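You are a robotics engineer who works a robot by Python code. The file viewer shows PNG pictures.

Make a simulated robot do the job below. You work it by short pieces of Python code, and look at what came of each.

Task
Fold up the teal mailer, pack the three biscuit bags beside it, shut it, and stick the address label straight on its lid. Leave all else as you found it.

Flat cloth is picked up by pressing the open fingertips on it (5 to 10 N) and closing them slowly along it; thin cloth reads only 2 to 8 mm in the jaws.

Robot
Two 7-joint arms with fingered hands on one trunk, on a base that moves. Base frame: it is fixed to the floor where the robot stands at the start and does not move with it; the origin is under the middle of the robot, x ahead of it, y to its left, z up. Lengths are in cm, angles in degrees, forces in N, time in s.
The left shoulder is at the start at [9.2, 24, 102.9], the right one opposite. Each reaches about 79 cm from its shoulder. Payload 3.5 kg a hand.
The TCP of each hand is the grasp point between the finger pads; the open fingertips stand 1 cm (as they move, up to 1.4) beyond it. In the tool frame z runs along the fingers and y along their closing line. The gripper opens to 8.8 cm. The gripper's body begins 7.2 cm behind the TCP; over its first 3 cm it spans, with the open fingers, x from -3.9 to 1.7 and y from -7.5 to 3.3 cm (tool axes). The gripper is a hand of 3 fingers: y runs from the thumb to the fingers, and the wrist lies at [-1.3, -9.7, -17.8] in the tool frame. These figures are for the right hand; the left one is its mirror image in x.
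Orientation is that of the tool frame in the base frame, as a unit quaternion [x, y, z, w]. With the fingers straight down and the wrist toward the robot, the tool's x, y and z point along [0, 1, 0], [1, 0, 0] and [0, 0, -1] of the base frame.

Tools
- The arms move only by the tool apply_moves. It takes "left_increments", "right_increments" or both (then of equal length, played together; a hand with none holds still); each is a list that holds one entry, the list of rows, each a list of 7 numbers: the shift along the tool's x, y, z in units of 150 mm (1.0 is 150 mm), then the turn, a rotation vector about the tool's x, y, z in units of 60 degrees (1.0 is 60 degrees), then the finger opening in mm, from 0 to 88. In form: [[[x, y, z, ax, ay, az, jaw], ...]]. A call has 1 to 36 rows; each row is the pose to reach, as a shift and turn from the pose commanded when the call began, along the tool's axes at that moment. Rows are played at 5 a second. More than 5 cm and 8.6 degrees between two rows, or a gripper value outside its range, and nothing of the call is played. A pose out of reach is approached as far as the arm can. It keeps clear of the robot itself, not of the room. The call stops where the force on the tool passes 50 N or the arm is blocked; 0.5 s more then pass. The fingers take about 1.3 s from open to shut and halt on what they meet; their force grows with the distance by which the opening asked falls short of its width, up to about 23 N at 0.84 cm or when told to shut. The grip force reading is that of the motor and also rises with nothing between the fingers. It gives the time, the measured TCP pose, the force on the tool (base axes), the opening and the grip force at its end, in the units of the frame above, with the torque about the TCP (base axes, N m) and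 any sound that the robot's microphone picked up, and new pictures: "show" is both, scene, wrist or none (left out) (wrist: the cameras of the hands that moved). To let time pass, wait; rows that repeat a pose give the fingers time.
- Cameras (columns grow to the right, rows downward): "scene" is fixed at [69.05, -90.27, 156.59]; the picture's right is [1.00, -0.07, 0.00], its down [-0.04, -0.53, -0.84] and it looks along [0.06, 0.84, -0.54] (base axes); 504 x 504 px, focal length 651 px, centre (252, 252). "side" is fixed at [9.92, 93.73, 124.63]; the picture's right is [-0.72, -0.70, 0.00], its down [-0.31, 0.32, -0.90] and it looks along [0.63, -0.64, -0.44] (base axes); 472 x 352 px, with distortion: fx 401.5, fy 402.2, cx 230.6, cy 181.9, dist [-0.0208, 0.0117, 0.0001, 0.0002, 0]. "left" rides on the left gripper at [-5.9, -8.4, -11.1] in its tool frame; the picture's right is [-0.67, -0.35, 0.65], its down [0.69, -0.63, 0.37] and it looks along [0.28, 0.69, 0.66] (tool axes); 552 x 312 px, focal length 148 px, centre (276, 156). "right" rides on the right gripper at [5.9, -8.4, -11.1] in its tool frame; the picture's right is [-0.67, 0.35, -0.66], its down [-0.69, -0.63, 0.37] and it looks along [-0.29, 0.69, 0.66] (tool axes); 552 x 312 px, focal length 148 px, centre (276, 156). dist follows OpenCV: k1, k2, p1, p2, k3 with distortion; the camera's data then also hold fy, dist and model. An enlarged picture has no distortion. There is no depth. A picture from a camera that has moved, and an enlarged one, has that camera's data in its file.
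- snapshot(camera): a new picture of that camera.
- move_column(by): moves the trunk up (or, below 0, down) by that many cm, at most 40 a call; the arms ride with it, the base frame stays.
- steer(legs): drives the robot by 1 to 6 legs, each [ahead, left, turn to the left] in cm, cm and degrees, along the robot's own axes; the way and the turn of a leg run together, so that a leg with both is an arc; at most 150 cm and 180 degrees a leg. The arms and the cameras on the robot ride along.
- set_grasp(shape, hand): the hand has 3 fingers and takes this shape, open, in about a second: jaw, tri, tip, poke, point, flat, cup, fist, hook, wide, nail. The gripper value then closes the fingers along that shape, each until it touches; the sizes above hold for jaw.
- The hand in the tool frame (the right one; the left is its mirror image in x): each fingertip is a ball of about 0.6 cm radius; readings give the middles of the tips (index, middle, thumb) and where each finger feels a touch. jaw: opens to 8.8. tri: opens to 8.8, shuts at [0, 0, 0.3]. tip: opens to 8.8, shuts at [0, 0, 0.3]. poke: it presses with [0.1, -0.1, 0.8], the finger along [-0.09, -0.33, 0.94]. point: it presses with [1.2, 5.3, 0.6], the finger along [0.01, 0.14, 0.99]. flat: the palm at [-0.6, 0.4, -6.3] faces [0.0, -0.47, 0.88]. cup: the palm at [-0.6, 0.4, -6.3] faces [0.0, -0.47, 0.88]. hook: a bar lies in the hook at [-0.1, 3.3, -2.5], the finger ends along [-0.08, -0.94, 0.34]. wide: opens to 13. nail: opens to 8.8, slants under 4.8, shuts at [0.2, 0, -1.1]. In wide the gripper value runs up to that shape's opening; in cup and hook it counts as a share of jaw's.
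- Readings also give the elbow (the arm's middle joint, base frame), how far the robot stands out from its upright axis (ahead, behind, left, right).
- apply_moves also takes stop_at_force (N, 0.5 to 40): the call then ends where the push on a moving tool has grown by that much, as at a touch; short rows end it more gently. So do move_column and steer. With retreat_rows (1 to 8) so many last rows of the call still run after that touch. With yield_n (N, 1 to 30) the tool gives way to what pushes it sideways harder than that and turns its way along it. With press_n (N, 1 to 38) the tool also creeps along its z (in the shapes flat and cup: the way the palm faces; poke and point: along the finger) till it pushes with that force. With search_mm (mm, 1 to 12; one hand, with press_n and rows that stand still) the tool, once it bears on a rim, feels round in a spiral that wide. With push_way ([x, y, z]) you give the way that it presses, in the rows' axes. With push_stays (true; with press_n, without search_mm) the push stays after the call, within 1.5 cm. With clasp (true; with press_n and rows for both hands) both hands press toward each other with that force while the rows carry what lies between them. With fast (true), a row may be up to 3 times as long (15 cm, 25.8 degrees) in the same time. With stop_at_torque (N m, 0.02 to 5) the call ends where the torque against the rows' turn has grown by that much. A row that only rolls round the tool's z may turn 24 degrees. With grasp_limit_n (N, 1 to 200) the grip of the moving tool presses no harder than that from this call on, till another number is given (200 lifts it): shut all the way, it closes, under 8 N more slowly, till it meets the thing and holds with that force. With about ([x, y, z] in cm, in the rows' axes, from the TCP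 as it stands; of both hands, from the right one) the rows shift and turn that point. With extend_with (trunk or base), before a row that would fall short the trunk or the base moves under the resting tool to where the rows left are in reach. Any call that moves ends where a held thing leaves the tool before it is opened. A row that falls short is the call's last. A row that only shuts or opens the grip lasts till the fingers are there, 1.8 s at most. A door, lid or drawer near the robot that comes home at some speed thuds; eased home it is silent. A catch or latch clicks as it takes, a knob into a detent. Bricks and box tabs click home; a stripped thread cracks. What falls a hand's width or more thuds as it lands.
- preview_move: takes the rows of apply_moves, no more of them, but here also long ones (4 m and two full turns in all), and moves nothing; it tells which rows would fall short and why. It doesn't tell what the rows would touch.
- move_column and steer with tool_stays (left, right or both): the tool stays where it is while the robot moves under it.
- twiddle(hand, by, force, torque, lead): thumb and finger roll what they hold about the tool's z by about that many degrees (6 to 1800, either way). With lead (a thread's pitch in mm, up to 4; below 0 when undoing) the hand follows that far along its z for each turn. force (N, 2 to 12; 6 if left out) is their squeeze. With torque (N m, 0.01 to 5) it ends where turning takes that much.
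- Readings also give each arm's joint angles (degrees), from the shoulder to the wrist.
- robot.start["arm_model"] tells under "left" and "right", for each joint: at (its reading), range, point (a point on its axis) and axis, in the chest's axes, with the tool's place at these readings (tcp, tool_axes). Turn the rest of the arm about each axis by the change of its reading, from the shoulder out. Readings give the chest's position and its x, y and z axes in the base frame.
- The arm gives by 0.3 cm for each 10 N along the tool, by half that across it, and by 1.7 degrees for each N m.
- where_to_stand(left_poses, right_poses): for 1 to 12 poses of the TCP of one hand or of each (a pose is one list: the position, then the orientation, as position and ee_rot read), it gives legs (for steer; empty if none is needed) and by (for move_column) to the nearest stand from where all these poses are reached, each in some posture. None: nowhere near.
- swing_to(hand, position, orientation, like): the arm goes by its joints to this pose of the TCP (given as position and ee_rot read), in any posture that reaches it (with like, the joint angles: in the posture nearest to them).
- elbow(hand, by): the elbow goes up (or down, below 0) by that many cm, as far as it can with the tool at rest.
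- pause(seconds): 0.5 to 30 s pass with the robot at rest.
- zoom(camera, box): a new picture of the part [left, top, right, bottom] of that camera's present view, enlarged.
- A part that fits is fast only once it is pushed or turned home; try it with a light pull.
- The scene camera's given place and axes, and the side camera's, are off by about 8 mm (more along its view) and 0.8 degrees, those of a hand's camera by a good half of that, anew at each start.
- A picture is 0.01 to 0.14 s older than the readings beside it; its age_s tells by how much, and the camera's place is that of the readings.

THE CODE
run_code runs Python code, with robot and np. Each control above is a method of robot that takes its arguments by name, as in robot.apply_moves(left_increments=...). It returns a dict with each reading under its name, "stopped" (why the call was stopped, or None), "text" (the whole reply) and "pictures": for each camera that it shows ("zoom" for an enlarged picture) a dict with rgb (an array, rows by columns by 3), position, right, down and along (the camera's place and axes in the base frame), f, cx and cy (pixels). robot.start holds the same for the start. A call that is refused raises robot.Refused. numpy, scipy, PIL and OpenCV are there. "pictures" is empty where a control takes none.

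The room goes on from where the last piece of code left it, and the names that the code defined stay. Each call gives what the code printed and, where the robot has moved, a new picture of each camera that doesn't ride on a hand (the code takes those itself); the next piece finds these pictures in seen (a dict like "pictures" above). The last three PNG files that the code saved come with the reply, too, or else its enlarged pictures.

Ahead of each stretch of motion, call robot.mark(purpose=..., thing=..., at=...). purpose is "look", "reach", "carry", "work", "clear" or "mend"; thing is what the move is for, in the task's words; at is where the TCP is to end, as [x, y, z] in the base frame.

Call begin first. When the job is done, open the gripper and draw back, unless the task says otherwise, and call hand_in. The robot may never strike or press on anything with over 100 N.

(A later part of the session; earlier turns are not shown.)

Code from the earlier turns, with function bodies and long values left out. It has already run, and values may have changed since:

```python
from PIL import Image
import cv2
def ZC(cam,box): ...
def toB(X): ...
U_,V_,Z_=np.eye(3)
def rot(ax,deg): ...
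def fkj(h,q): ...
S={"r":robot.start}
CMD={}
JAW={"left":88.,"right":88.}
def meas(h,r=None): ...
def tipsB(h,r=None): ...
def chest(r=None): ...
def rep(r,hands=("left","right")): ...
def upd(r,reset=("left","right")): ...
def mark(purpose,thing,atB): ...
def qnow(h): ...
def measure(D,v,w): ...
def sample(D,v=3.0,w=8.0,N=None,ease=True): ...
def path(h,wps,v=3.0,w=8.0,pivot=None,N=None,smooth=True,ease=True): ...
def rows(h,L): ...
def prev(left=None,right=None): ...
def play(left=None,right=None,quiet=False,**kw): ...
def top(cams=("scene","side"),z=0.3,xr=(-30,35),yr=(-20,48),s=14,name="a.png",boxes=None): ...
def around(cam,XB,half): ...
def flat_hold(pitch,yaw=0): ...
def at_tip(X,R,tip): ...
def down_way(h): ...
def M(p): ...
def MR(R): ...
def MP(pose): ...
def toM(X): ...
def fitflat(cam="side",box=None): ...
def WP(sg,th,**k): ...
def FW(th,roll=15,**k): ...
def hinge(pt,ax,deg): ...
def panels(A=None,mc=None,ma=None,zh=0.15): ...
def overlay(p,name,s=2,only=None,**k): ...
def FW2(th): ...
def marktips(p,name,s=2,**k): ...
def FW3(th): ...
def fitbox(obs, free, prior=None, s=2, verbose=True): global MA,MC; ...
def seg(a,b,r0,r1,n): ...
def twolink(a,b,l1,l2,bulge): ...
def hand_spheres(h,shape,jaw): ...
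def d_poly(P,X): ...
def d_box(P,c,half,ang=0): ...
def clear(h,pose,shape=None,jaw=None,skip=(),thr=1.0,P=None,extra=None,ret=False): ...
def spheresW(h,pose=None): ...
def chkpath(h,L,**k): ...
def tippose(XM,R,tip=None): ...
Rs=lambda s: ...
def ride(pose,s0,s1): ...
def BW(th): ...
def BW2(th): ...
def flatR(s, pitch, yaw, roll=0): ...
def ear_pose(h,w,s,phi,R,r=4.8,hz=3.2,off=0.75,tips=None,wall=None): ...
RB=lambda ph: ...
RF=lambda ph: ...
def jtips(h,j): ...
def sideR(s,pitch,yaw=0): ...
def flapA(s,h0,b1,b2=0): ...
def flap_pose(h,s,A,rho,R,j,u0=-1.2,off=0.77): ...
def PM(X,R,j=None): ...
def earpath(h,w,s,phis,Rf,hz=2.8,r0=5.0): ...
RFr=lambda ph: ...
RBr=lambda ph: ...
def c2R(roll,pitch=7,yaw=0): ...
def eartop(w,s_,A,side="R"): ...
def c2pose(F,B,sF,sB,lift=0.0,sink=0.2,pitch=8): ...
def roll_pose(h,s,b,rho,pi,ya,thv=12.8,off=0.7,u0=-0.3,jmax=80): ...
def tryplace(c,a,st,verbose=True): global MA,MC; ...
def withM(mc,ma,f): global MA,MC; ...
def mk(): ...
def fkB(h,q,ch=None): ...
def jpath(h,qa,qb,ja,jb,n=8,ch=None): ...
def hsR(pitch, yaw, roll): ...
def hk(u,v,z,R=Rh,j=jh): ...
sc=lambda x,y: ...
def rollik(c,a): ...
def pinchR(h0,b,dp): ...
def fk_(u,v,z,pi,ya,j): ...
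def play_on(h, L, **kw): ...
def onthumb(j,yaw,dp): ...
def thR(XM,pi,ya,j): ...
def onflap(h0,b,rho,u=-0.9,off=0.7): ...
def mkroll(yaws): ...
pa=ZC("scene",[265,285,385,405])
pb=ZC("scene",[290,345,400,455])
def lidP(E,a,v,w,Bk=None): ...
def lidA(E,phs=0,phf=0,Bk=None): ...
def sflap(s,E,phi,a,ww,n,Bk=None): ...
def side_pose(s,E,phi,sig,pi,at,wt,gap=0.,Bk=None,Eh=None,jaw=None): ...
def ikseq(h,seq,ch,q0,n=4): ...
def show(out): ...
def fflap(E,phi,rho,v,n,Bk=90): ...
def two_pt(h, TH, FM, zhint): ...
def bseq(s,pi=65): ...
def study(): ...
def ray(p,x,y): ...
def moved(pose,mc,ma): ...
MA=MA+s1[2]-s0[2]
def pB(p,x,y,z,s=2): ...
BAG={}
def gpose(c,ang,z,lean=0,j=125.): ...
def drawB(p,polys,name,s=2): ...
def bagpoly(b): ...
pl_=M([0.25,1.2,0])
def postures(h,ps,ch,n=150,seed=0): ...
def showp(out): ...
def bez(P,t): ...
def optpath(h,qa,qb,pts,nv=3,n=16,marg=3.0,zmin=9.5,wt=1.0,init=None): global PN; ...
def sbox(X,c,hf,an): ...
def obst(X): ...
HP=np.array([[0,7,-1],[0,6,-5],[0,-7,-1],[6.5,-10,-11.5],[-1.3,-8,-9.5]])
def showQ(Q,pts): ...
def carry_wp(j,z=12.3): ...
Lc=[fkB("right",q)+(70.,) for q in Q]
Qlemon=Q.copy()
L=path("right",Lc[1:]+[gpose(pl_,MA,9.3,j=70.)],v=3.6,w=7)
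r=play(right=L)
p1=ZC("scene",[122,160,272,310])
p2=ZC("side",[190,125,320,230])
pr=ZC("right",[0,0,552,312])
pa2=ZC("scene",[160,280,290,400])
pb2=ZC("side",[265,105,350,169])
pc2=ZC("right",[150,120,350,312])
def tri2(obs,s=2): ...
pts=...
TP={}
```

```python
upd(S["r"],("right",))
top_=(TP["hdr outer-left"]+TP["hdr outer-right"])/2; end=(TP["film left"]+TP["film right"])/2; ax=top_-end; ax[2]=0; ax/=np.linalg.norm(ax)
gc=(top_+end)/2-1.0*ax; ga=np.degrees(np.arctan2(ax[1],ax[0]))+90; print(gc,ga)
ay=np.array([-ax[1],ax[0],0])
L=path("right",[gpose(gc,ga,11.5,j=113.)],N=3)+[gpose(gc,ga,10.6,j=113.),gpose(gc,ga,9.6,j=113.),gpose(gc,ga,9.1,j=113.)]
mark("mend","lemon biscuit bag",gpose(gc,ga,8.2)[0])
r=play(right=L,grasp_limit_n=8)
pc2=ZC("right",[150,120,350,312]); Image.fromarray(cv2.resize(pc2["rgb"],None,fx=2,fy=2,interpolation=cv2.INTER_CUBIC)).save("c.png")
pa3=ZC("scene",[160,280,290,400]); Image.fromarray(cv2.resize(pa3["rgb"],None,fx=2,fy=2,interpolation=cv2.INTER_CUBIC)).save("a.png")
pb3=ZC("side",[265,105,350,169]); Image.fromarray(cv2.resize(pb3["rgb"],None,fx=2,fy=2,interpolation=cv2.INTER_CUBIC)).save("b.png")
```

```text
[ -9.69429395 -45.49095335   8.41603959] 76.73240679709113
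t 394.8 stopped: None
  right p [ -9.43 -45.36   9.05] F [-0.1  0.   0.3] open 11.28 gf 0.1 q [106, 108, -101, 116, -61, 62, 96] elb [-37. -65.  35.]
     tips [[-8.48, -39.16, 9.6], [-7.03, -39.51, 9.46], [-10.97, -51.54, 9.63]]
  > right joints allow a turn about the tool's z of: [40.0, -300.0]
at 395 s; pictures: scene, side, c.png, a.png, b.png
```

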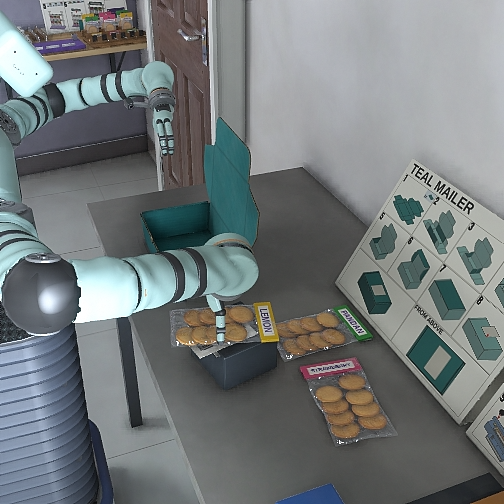

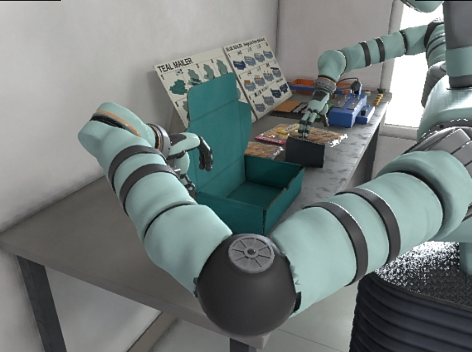

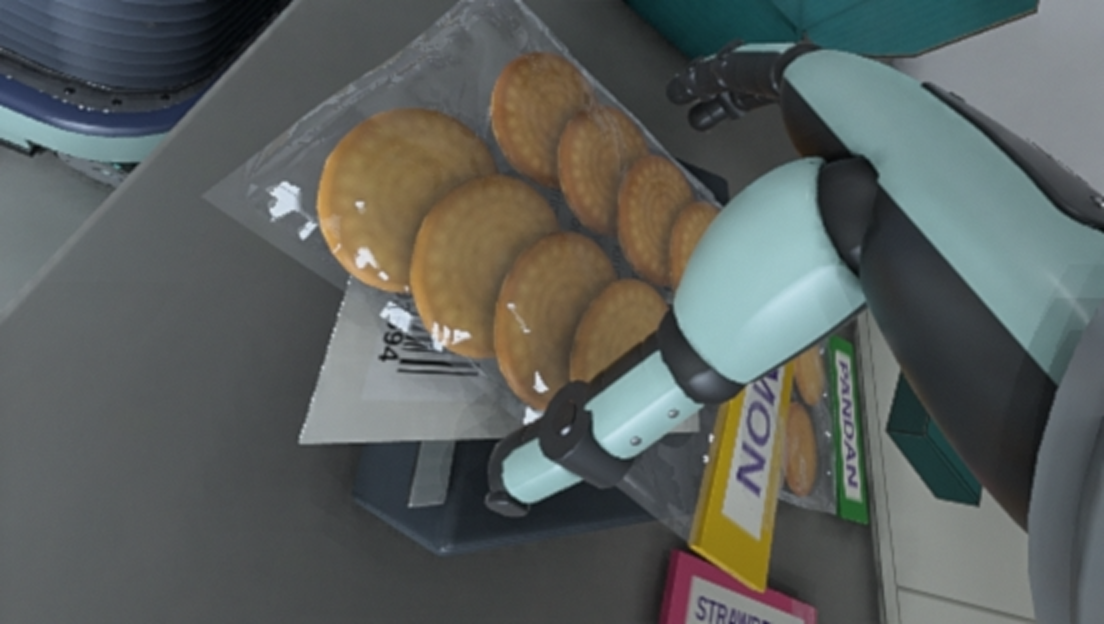

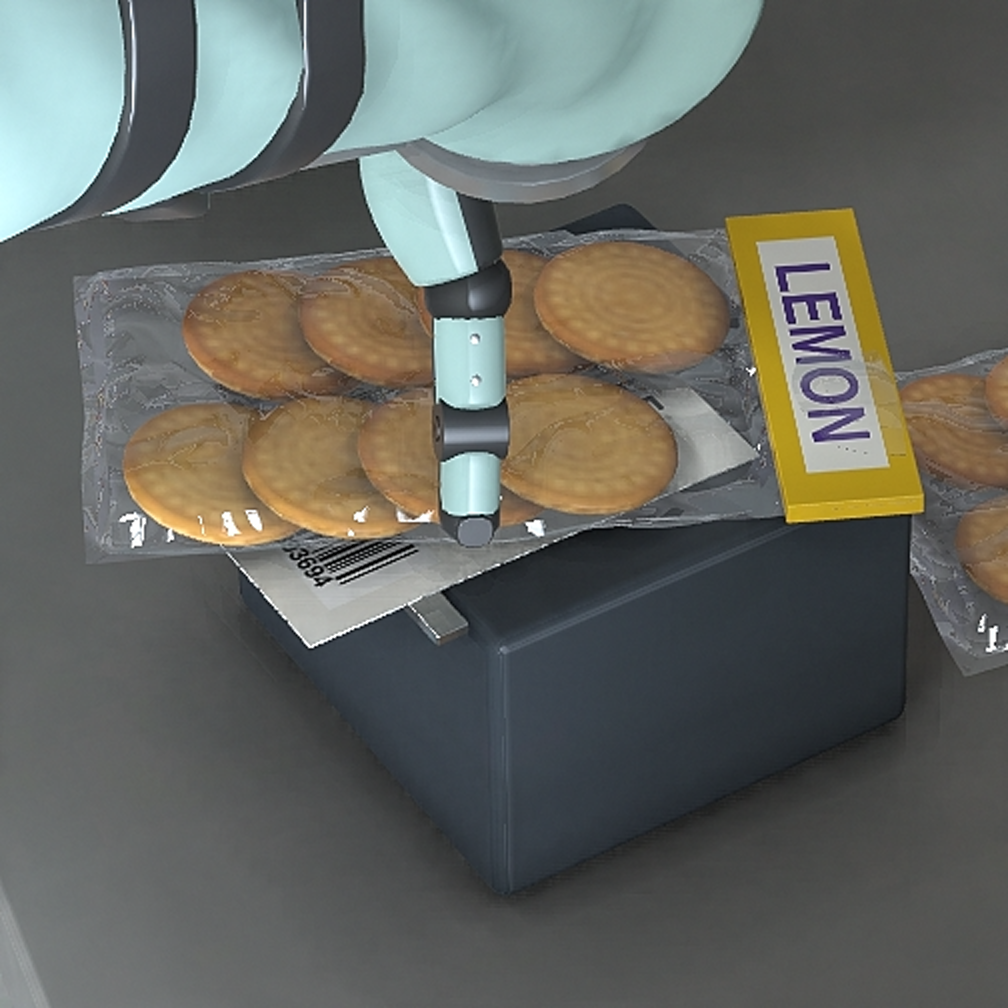

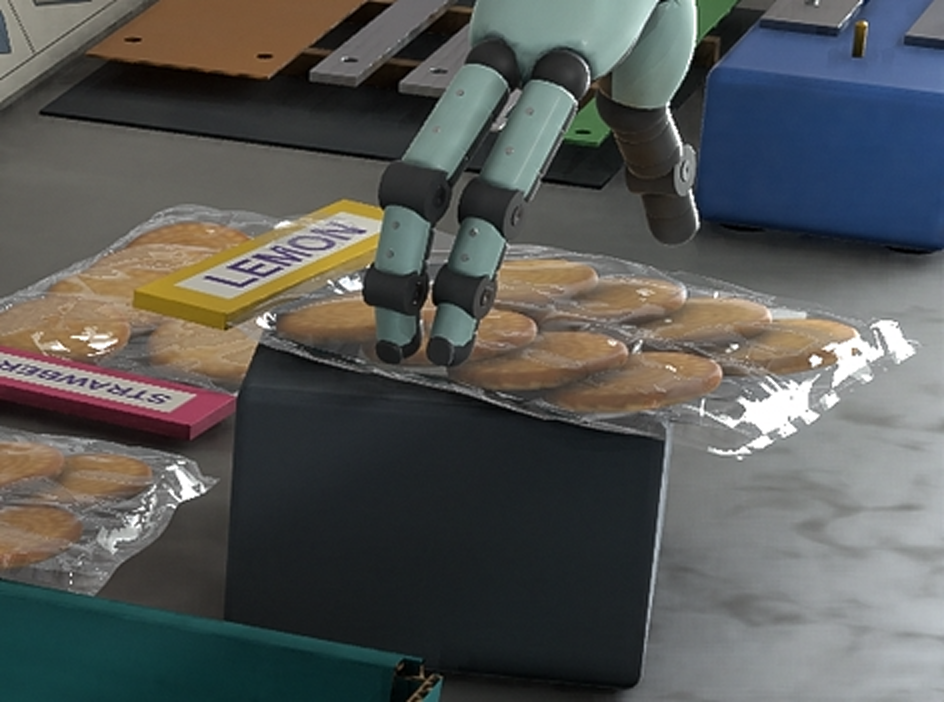

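```python
pm,Rm=meas("right")
for n,o in {"tip":[(pa3,470,520),(pb3,672,222),(pc2,517,480)],"IP":[(pa3,472,432),(pb3,660,170),(pc2,582,435)],"MCP":[(pa3,466,288),(pb3,637,120),(pc2,700,360)]}.items():
    X,e=tri2(o); print(n,Rm.inv().apply(X-pm).round(2),e)
L=path("right",[gpose(gc,ga,7.3,j=113.)],N=6,ease=False)
r=play(right=L,stop_at_force=2.5)
print([l for l in r["text"].split("\n") if l.startswith(("right_fingertips"))])
```

```text
tip [ 0.04 -6.58 -0.7 ] [0.17, 0.14, 0.16]
IP [-0.02 -5.68 -2.31] [0.12, 0.09, 0.12]
MCP [-0.13 -3.92 -4.41] [0.38, 0.38, 0.35]
t 396.3 stopped: None
  right p [ -9.44 -45.42   7.4 ] F [-0.9 -0.1  1.4] open 11.29 gf 0.1 q [104, 107, -102, 116, -60, 59, 95] elb [-36. -65.  35.]
     tips [[-8.49, -39.22, 7.95], [-7.04, -39.57, 7.81], [-10.98, -51.6, 7.98]]
  > right_touch: [-, -, [0.08, -6.31, -0.1]]
  > right joints allow a turn about the tool's z of: [40.0, -310.0]
['right_fingertips: [[0.5, 6.25, -0.55], [-0.99, 6.24, -0.41], [0.08, -6.37, -0.58]]']
at 396 s; pictures: scene, side
```

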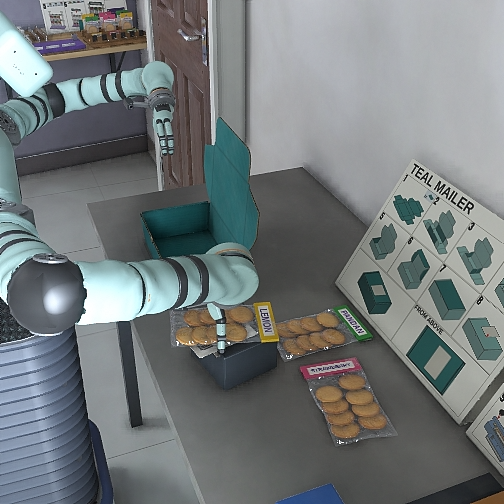

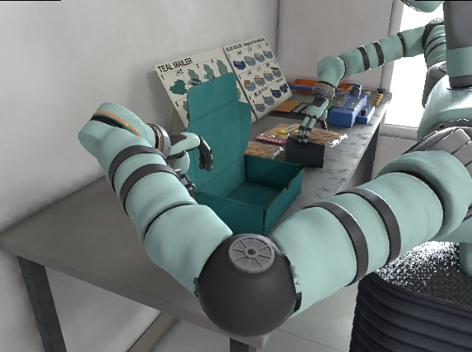

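```python
upd(S["r"],("right",)); z0=7.35; pxy=CMD["right"][0][:2]; gq=np.r_[gc[:2],0]
L=[gpose(gq,ga,z0+dz,j=j) for dz,j in ((0.1,108.),(0.18,103.),(0.25,97.),(0.27,90.),(0.27,85.),(0.27,85.),(0.27,85.))]
r=play_on("right",L,grasp_limit_n=5); rep(r,("right",))
def hdr_z():
    p=ZC("side",[265,100,350,164]); im=p["rgb"].astype(float); m=(im[...,0]>150)&(im[...,1]>120)&(im[...,2]<70)&(im[...,0]-im[...,1]<60)
    ys,xs=np.nonzero(m); k=xs<np.percentile(xs,40); return p,(round(xs[k].mean(),2),round(ys[k].mean(),2),k.sum())
print(hdr_z()[1])
L=path("right",[gpose(gq,ga,z0+1.4,j=85.)],N=3)
r=play(right=L); p,o=hdr_z(); print(o)
for k in range(2):
    r=robot.pause(seconds=0.7); S["r"]=r; print(r["t"],r["right_opening"],r["right_gripper_force"],[l for l in r["text"].split("\n") if l.startswith(("right_touch","right_fingertips","right_mean"))],hdr_z()[1])
p,o=hdr_z(); Image.fromarray(cv2.resize(p["rgb"],None,fx=2,fy=2,interpolation=cv2.INTER_CUBIC)).save("b.png")
```

```text
t 398.3 stopped: None
  right p [ -9.75 -45.71   7.62] F [-0.7 -1.8  2.3] open 10.69 gf 5.3 q [104, 108, -102, 117, -61, 59, 96] elb [-37. -65.  35.]
     tips [[-8.92, -40.06, 7.71], [-7.53, -40.11, 7.69], [-10.99, -51.48, 7.99]]
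  > left_mean force: [0.2, 0.14, 0.24]
  > right_mean force: [0.39, -0.27, 3.73]
  > right_touch: [[0.62, 5.11, -0.74], [-1.1, 5.57, 0.13], [-0.12, -5.63, -0.06]]
  > right joints allow a turn about the tool's z of: [40.0, -300.0]
(np.float64(93.73), np.float64(169.72), np.int64(480))
t 399.3 stopped: None
  right p [ -9.82 -45.61   8.48] F [ 1.   0.3 -1. ] open 10.39 gf 4.8 q [105, 109, -101, 117, -61, 61, 96] elb [-37. -65.  35.]
     tips [[-8.99, -39.96, 8.59], [-7.59, -40.32, 8.55], [-11.0, -51.2, 8.73]]
  > right_touch: [[0.62, 5.25, -0.59], -, [-0.2, -5.18, -0.51]]
  > right joints allow a turn about the tool's z of: [40.0, -300.0]
(np.float64(95.69), np.float64(161.24), np.int64(410))
400.0 10.24 4.9 ['right_mean force: [-0.13, -0.06, -0.75]', 'right_fingertips: [[0.63, 5.69, -0.17], [-0.96, 5.53, -0.14], [-0.12, -5.67, -0.22]]', 'right_touch: [[0.58, 5.24, -0.54], [-0.92, 5.22, -0.31], [-0.13, -5.2, -0.42]]'] (np.float64(95.33), np.float64(164.19), np.int64(416))
400.7 9.98 5.4 ['right_mean force: [0.21, -0.25, -0.31]', 'right_fingertips: [[0.48, 5.59, -0.26], [-0.95, 5.53, -0.04], [-0.16, -5.84, -0.2]]', 'right_touch: [[0.54, 5.2, -0.57], [-0.88, 5.15, -0.29], [-0.19, -5.34, -0.49]]'] (np.float64(94.69), np.float64(166.75), np.int64(411))
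at 401 s; pictures: scene, side, b.png
```

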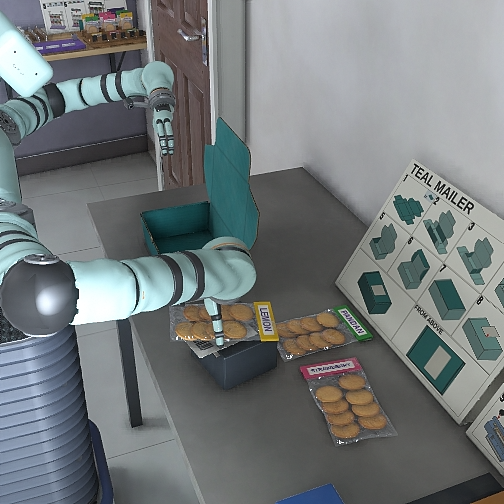

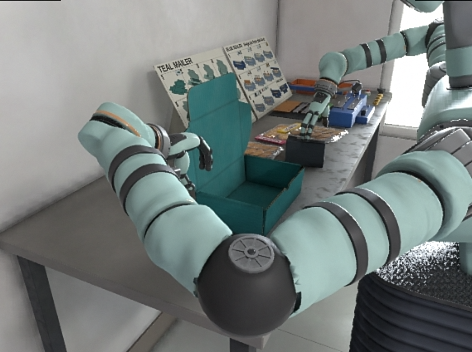

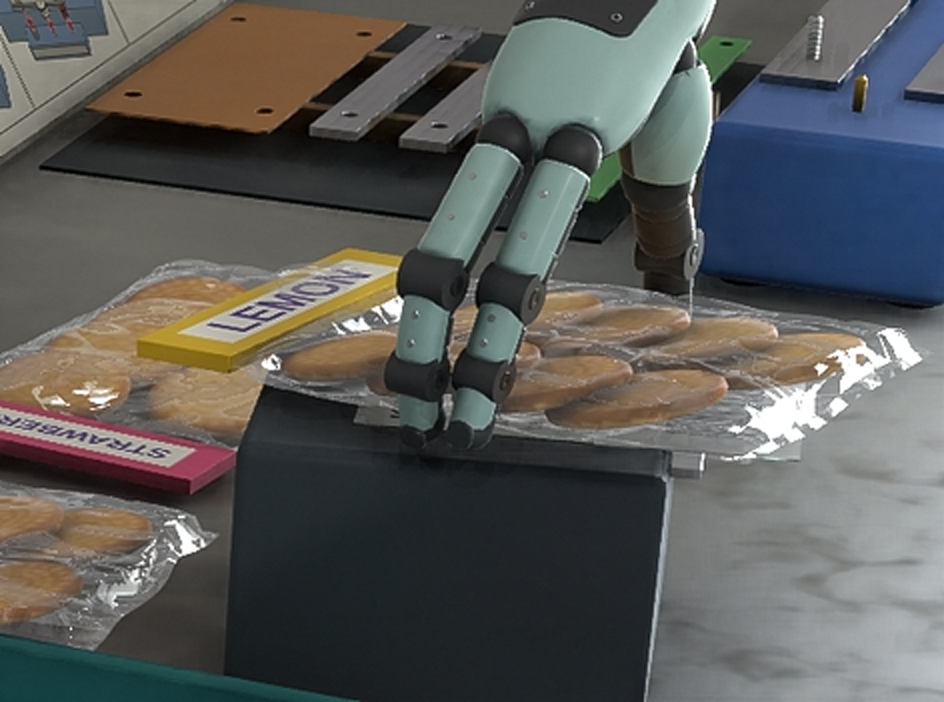

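```python
pa4=ZC("scene",[160,280,290,400]); Image.fromarray(cv2.resize(pa4["rgb"],None,fx=2,fy=2,interpolation=cv2.INTER_CUBIC)).save("a.png")
pb4=ZC("side",[265,105,350,169]); Image.fromarray(cv2.resize(pb4["rgb"],None,fx=2,fy=2,interpolation=cv2.INTER_CUBIC)).save("b.png")
pc4=ZC("right",[130,100,350,312]); Image.fromarray(cv2.resize(pc4["rgb"],None,fx=2,fy=2,interpolation=cv2.INTER_CUBIC)).save("c.png")
```

```text
at 401 s; pictures: a.png, b.png, c.png
```

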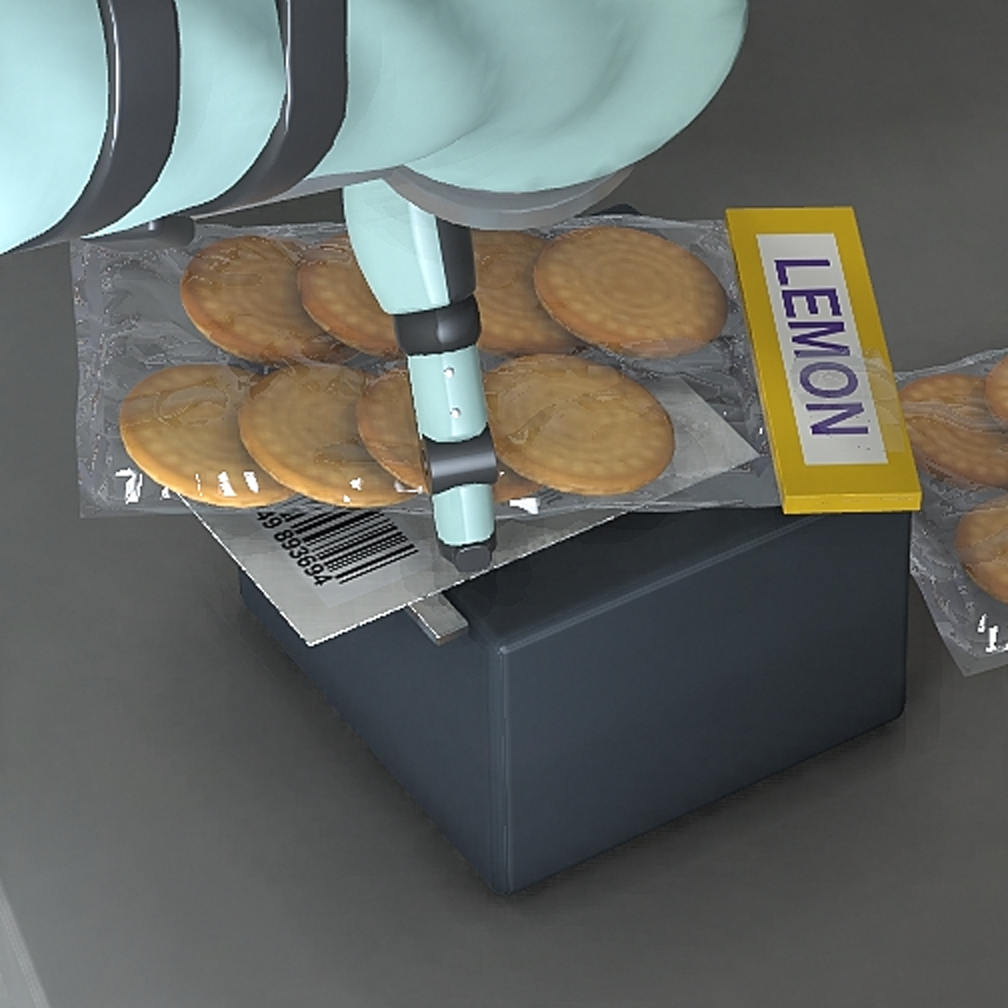

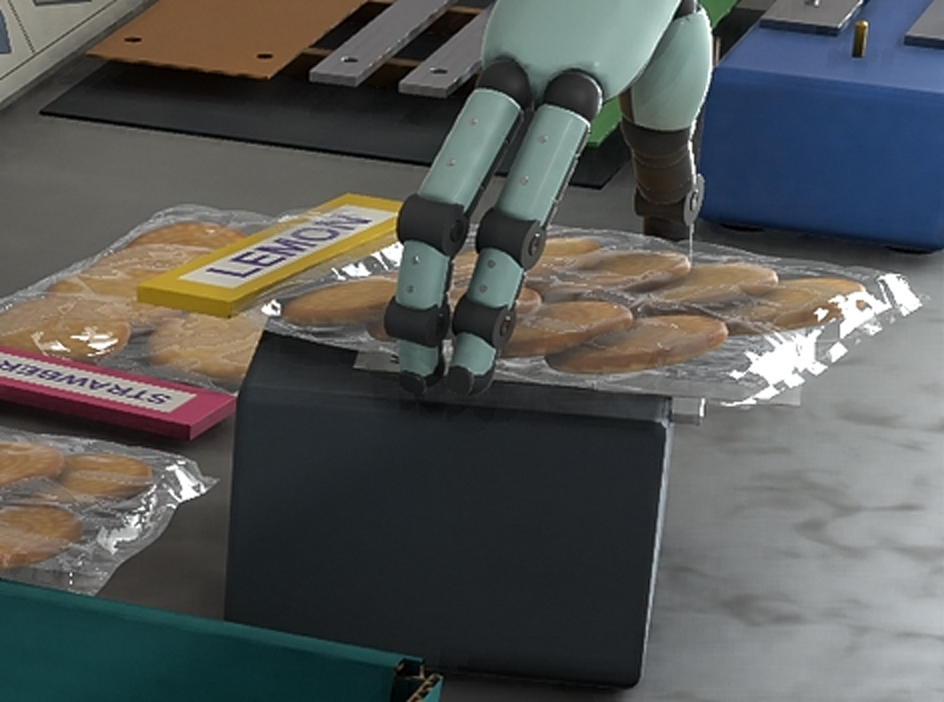

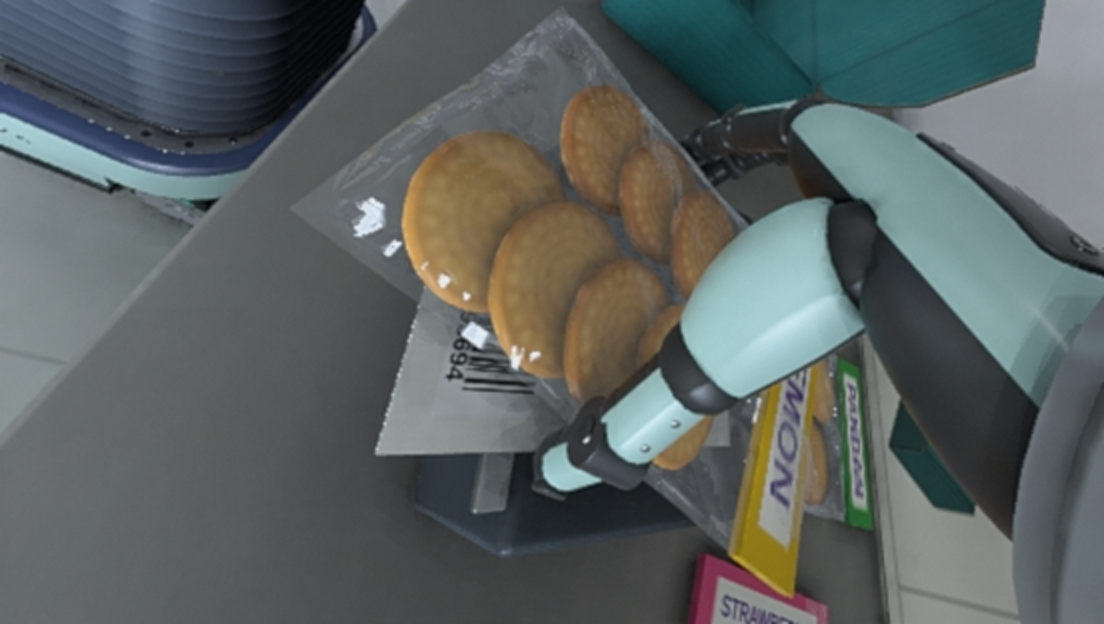

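```python
Lc=[fkB("right",q)+(85.,) for q in Qlemon]
Lc=[(p+[0,0,0.5],R,j) for p,R,j in Lc]
tiltH=rot(U_,-4)   # lifts the header end (-v) a little
endp=gpose(pl_,MA,10.3,j=85.); endp=(endp[0],tiltH*endp[1],85.)
wp=[gpose(gq+[-0.3,0.7,0],ga+3,11.8,j=85.)]+Lc[4:-1]+[(Lc[-1][0],tiltH*Lc[-1][1],85.),endp]
L=path("right",wp,v=3.8,w=7.8); print(len(L))
t=robot.preview_move(right_increments=[rows("right",L)])["text"]; print(t)
if t.startswith("every"):
    mark("carry","lemon biscuit bag",gpose(pl_,MA,0.9)[0])
    r=play(right=L)
    p1=ZC("scene",[122,160,272,310]); overlay(p1,"a.png",only=["base","F","B","SL","SR"]); p2=ZC("side",[190,125,320,230]); overlay(p2,"b.png",only=["base","F","B","SL","SR"])
    pr=ZC("right",[0,0,552,312]); overlay(pr,"c.png",only=["base","F","B","SL","SR"])
```

```text
22
every row is in reach
right fingertips at the last pose, as now bent (base frame): [[69.0, 34.6, 88.3], [69.4, 33.2, 88.2], [58.3, 30.7, 88.3]]
t 405.5 stopped: None
  right p [ -5.1  -11.35  10.32] F [-0.2 -0.   0.4] open 10.28 gf 5.1 q [153, 27, -124, 116, 98, -59, 133] elb [-20. -31.  49.]
     tips [[0.68, -10.91, 10.43], [0.42, -12.33, 10.44], [-10.67, -11.37, 10.5]]
  > right_touch: [[0.55, 5.3, -0.62], [-0.95, 5.2, -0.31], [-0.06, -5.15, -0.5]]
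  > right joints allow a turn about the tool's z of: [50.0, -50.0]
at 405 s; pictures: scene, side, a.png, b.png, c.png
```

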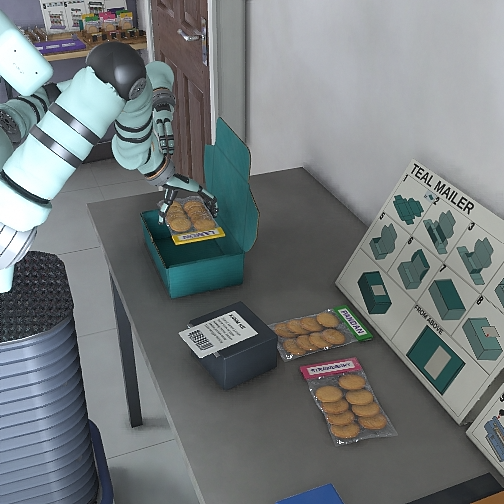

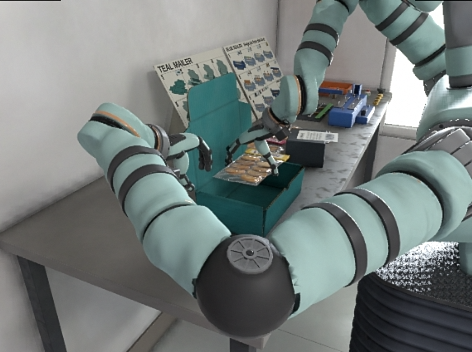

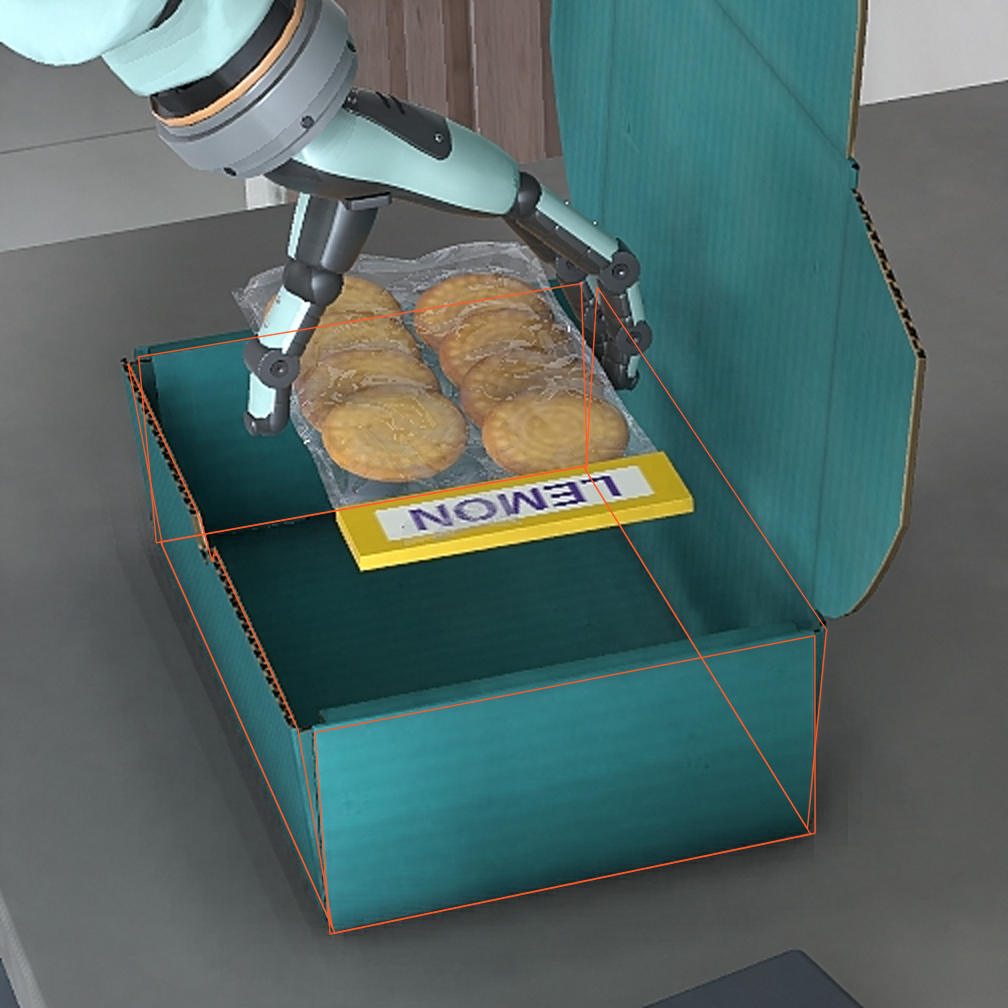

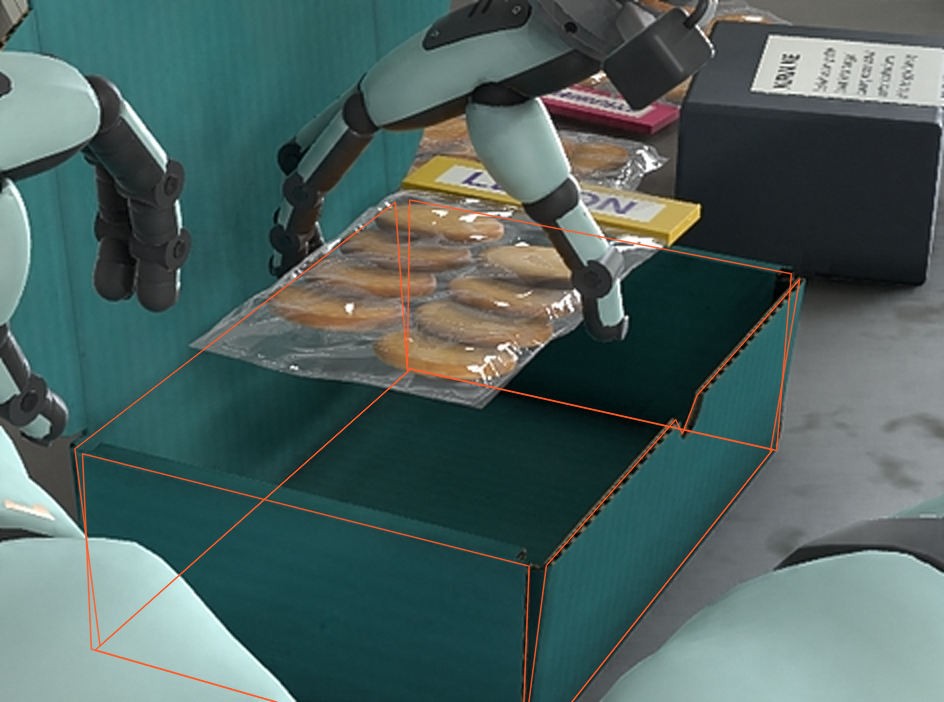

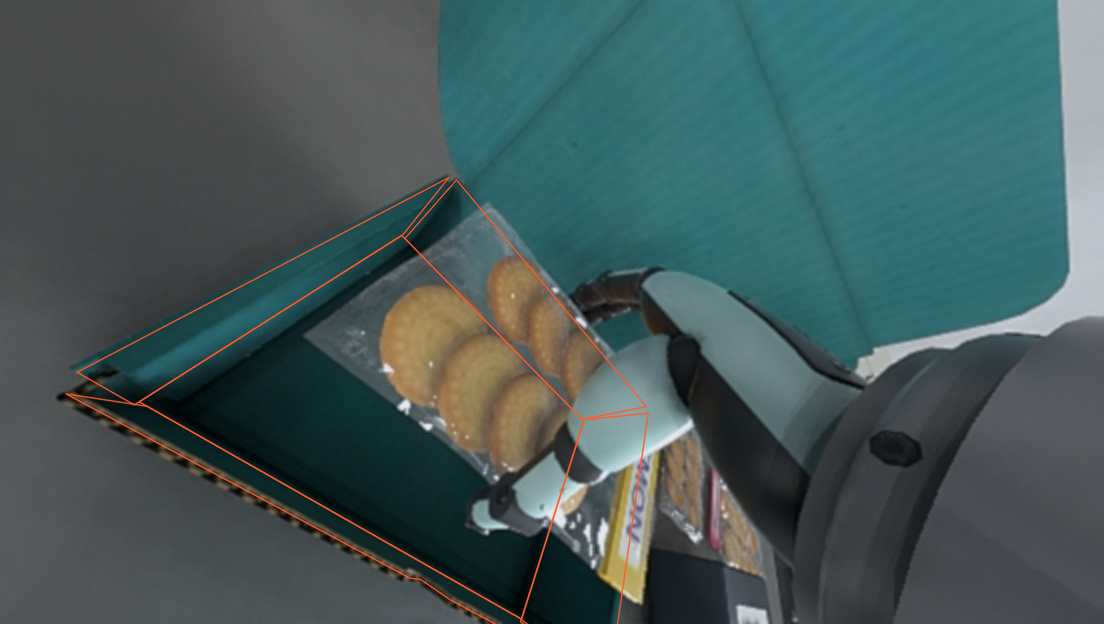

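```python
C4=[]
for n,o in {"hdr front":[(p1,361,558),(p2,699,205)],"hdr back":[(p1,693,500),(p2,434,157)],"film front":[(p1,232,293),(p2,482,408),(pr,304,335)],"film back":[(p2,190,345),(pr,490,203)]}.items():
    X,e=tri2(o); C4.append(toM(X)); print(n,toM(X).round(2),e)
C4=np.array(C4); print(C4.mean(0), toM(meas("right")[0]))
```

```text
hdr front [-5.24 -8.56 10.93] [0.02, 0.02]
hdr back [ 5.1  -8.57 10.87] [0.05, 0.05]
film front [-4.93  9.28 10.77] [0.04, 0.04, 0.01]
film back [ 5.32  9.18 10.6 ] [0.03, 0.03]
[ 0.06301657  0.33283536 10.79516852] [-5.06478827e-04  1.27473577e+00  1.03200000e+01]
at 405 s; pictures: none, as the robot has not moved
```

```python
pl1=M([0.1,0.95,0]); Rt=CMD["right"][1]; Rl=gpose(pl1,MA,0)[1]
L=path("right",[(pl1+[0,0,6],Rt,85.),(pl1+[0,0,1.7],rot(U_,-1.5)*Rl,85.)],v=2.2,w=4); prev(right=L)
r=play(right=L,quiet=True); print(r["stopped"])
if not r["stopped"]:
    L=path("right",[(pl1+[0,0,0.6],rot(U_,-1)*Rl,85.)],N=4,ease=False)
    r=play(right=L,stop_at_force=2)
```

```text
every row is in reach
right fingertips at the last pose, as now bent (base frame): [[69.1, 34.3, 79.7], [69.4, 32.9, 79.6], [58.4, 30.5, 79.7]]
None
t 408.8 stopped: stopped in row 4 (right hand): the force on the tool changed by as much as was asked; the commanded pose now lies on the row's line, as far along as the tool got
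  right p [ -4.96 -11.78   1.03] F [-0.5 -0.  -0.4] open 10.23 gf 5.2 q [139, 22, -125, 116, 78, -63, 151] elb [-15. -30.  42.]
     tips [[0.61, -11.23, 1.22], [0.5, -12.74, 1.02], [-10.66, -11.83, 1.34]]
  > right_touch: [[0.55, 5.18, -0.52], [-0.82, 5.13, -0.31], [-0.11, -5.2, -0.51]]
  > right joints allow a turn about the tool's z of: [30.0, -190.0]
  > stopped in row 4 (right hand): the force on the tool changed by as much as was asked; the commanded pose now lies on the row's line, as far along as the tool got
at 409 s; pictures: scene, side
```

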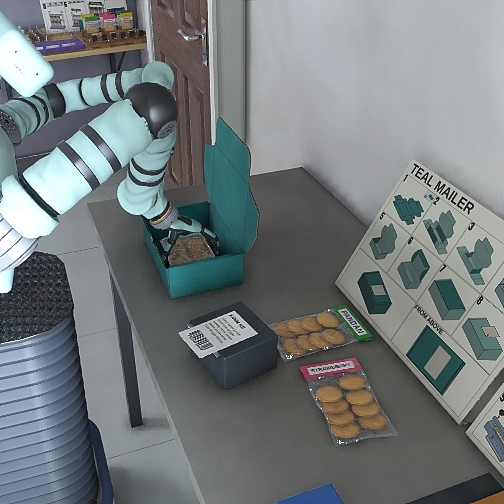

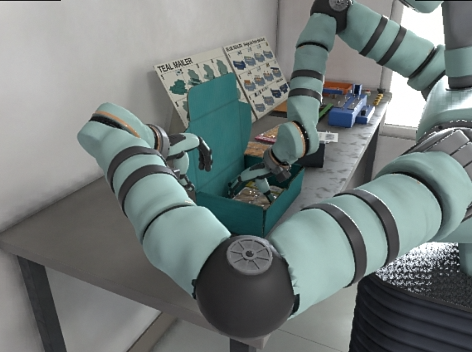

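```python
for n,p,hd,en in (("pandan",pa,[(569,194),(680,167),(906,434),(789,461)],[(162,646),(22,337)]),("straw",pb,[(140,306),(92,200),(602,114),(656,217)],[(990,826),(416,931)])):
    H=np.array([pB(p,x,y,0.9) for x,y in hd]); E_=np.array([pB(p,x,y,0.55) for x,y in en])
    top_=(H[1]+H[2])/2; d=H[1]-H[2]; d/=np.linalg.norm(d); ax=np.array([-d[1],d[0],0]); ax*=np.sign(ax@(top_-E_.mean(0)))
    BAG[n]=dict(c=np.r_[(top_-8.95*ax)[:2],0],ax=ax,H=H,E=E_); print(n,BAG[n]["c"].round(2),np.degrees(np.arctan2(ax[1],ax[0])).round(1),((top_+E_.mean(0))/2).round(2))
b=BAG["straw"]; gc=b["c"]-0.65*b["ax"]; ga=np.degrees(np.arctan2(b["ax"][1],b["ax"][0]))-90
p0,R0=CMD["right"]
L0=[(p0+[0,0,0.05],R0,106.),(p0+[0,0,0.1],R0,110.),(p0+[0,0,0.3],R0,110.)]
CMDs=CMD["right"]; CMD["right"]=L0[-1][:2]; JAW["right"]=110.
wp=[(p0+[0,0,5],Rl,110.),(p0+[-0.6,-1.5,10],Rl,110.),gpose((-6.5,-22),-1,12,j=110.),gpose((-5,-37),-3,12.3,j=112.),gpose((2.5,-52),-6,11.5,j=115.),gpose(gc+[0,1,0],ga,7,j=115.),gpose(gc,ga,2.0,j=115.)]
L=L0+path("right",wp,v=4.0,w=7.5); CMD["right"]=CMDs; print(len(L))
t=robot.preview_move(right_increments=[rows("right",L)])["text"]; print(t)
print([round(float(obst(p+R.apply(HP)).min()),1) for p,R,j in L])
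show(ikseq("right",[CMD["right"]+(110.,)]+wp,chest(),qnow("right")))
```

```text
pandan [ 10.02 -44.74   0.  ] 0.8 [ 10.28 -44.74   0.73]
straw [  7.13 -62.14   0.  ] 83.4 [  7.1  -62.18   0.73]
22
every row is in reach
right fingertips at the last pose, as now bent (base frame): [[95.3, -11.8, 79.9], [95.5, -13.2, 79.7], [84.3, -14.3, 80.0]]
[-1.5, -1.4, -1.4, -1.4, 0.4, 1.5, 2.1, 2.5, 2.5, 2.3, 2.5, 5.7, 6.3, 5.5, 5.3, 5.1, 4.8, 5.1, 7.0, 9.5, 8.2, 6.8]
    0 [ 122   31 -109  115   80  -84  146] e 0.02 elb [-12. -36.  35.]
    1 [119  37 -98 118  87 -92 141] e 0.0 elb [-12. -39.  35.]
    2 [122  43 -91 122  95 -97 139] e 0.0 elb [-13. -42.  37.]
    3 [117  62 -88 134  94 -98 133] e 0.0 elb [-17. -51.  37.]
    4 [101  93 -79 137  88 -83 103] e 0.0 elb [-29. -62.  34.]
    5 [ 89 101 -75 112  91 -61  65] e 0.0 elb [-33. -64.  34.]
    6 [ 78  95 -73  87  99 -49  38] e 0.0 elb [-31. -64.  31.]
    7 [ 70  91 -70  84  95 -42  36] e 0.0 elb [-30. -64.  28.]
at 409 s; pictures: scene, side
```

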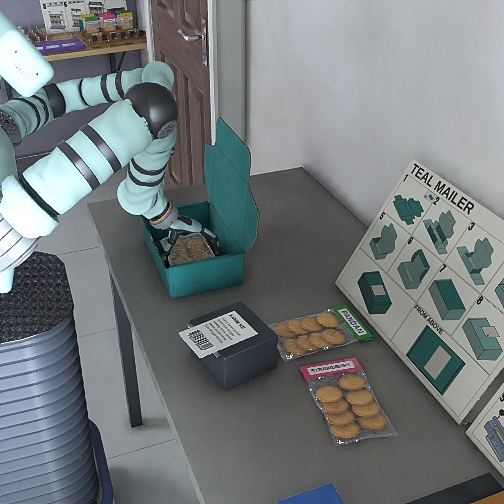

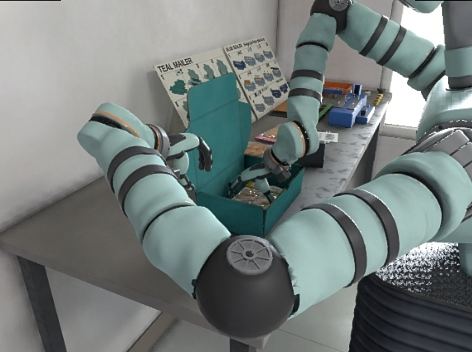

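```python
mark("clear","lemon biscuit bag",wp[1][0])
r=play_on("right",L0); print(r["stopped"],r["right_opening"],[l for l in r["text"].split("\n") if l.startswith(("right_touch","heard"))])
mark("reach","strawberry biscuit bag",gpose(gc,ga,0.3)[0])
r=play(right=L[3:])
p1=ZC("scene",[122,160,272,310]); overlay(p1,"a.png",only=["base","F","B","SL","SR"])
pr=ZC("right",[130,100,350,312]); drawB(pr,bagpoly(BAG["straw"])+[t for t in tipsB("right",r)],"c.png")
pb5=ZC("scene",[290,345,400,455]); drawB(pb5,bagpoly(BAG["straw"])+[t for t in tipsB("right",r)],"b.png")
```

```text
None 10.99 []
t 415.1 stopped: None
  right p [  6.95 -62.89   1.51] F [-0.4 -1.2  0.6] open 11.51 gf 0.0 q [109, 90, -123, 84, 104, -26, 31] elb [-28. -62.  34.]
     tips [[13.32, -62.98, 2.12], [13.08, -64.6, 1.96], [0.53, -62.11, 2.11]]
  > right joints allow a turn about the tool's z of: [0.0, 0.0]
at 415 s; pictures: scene, side, a.png, c.png, b.png
```

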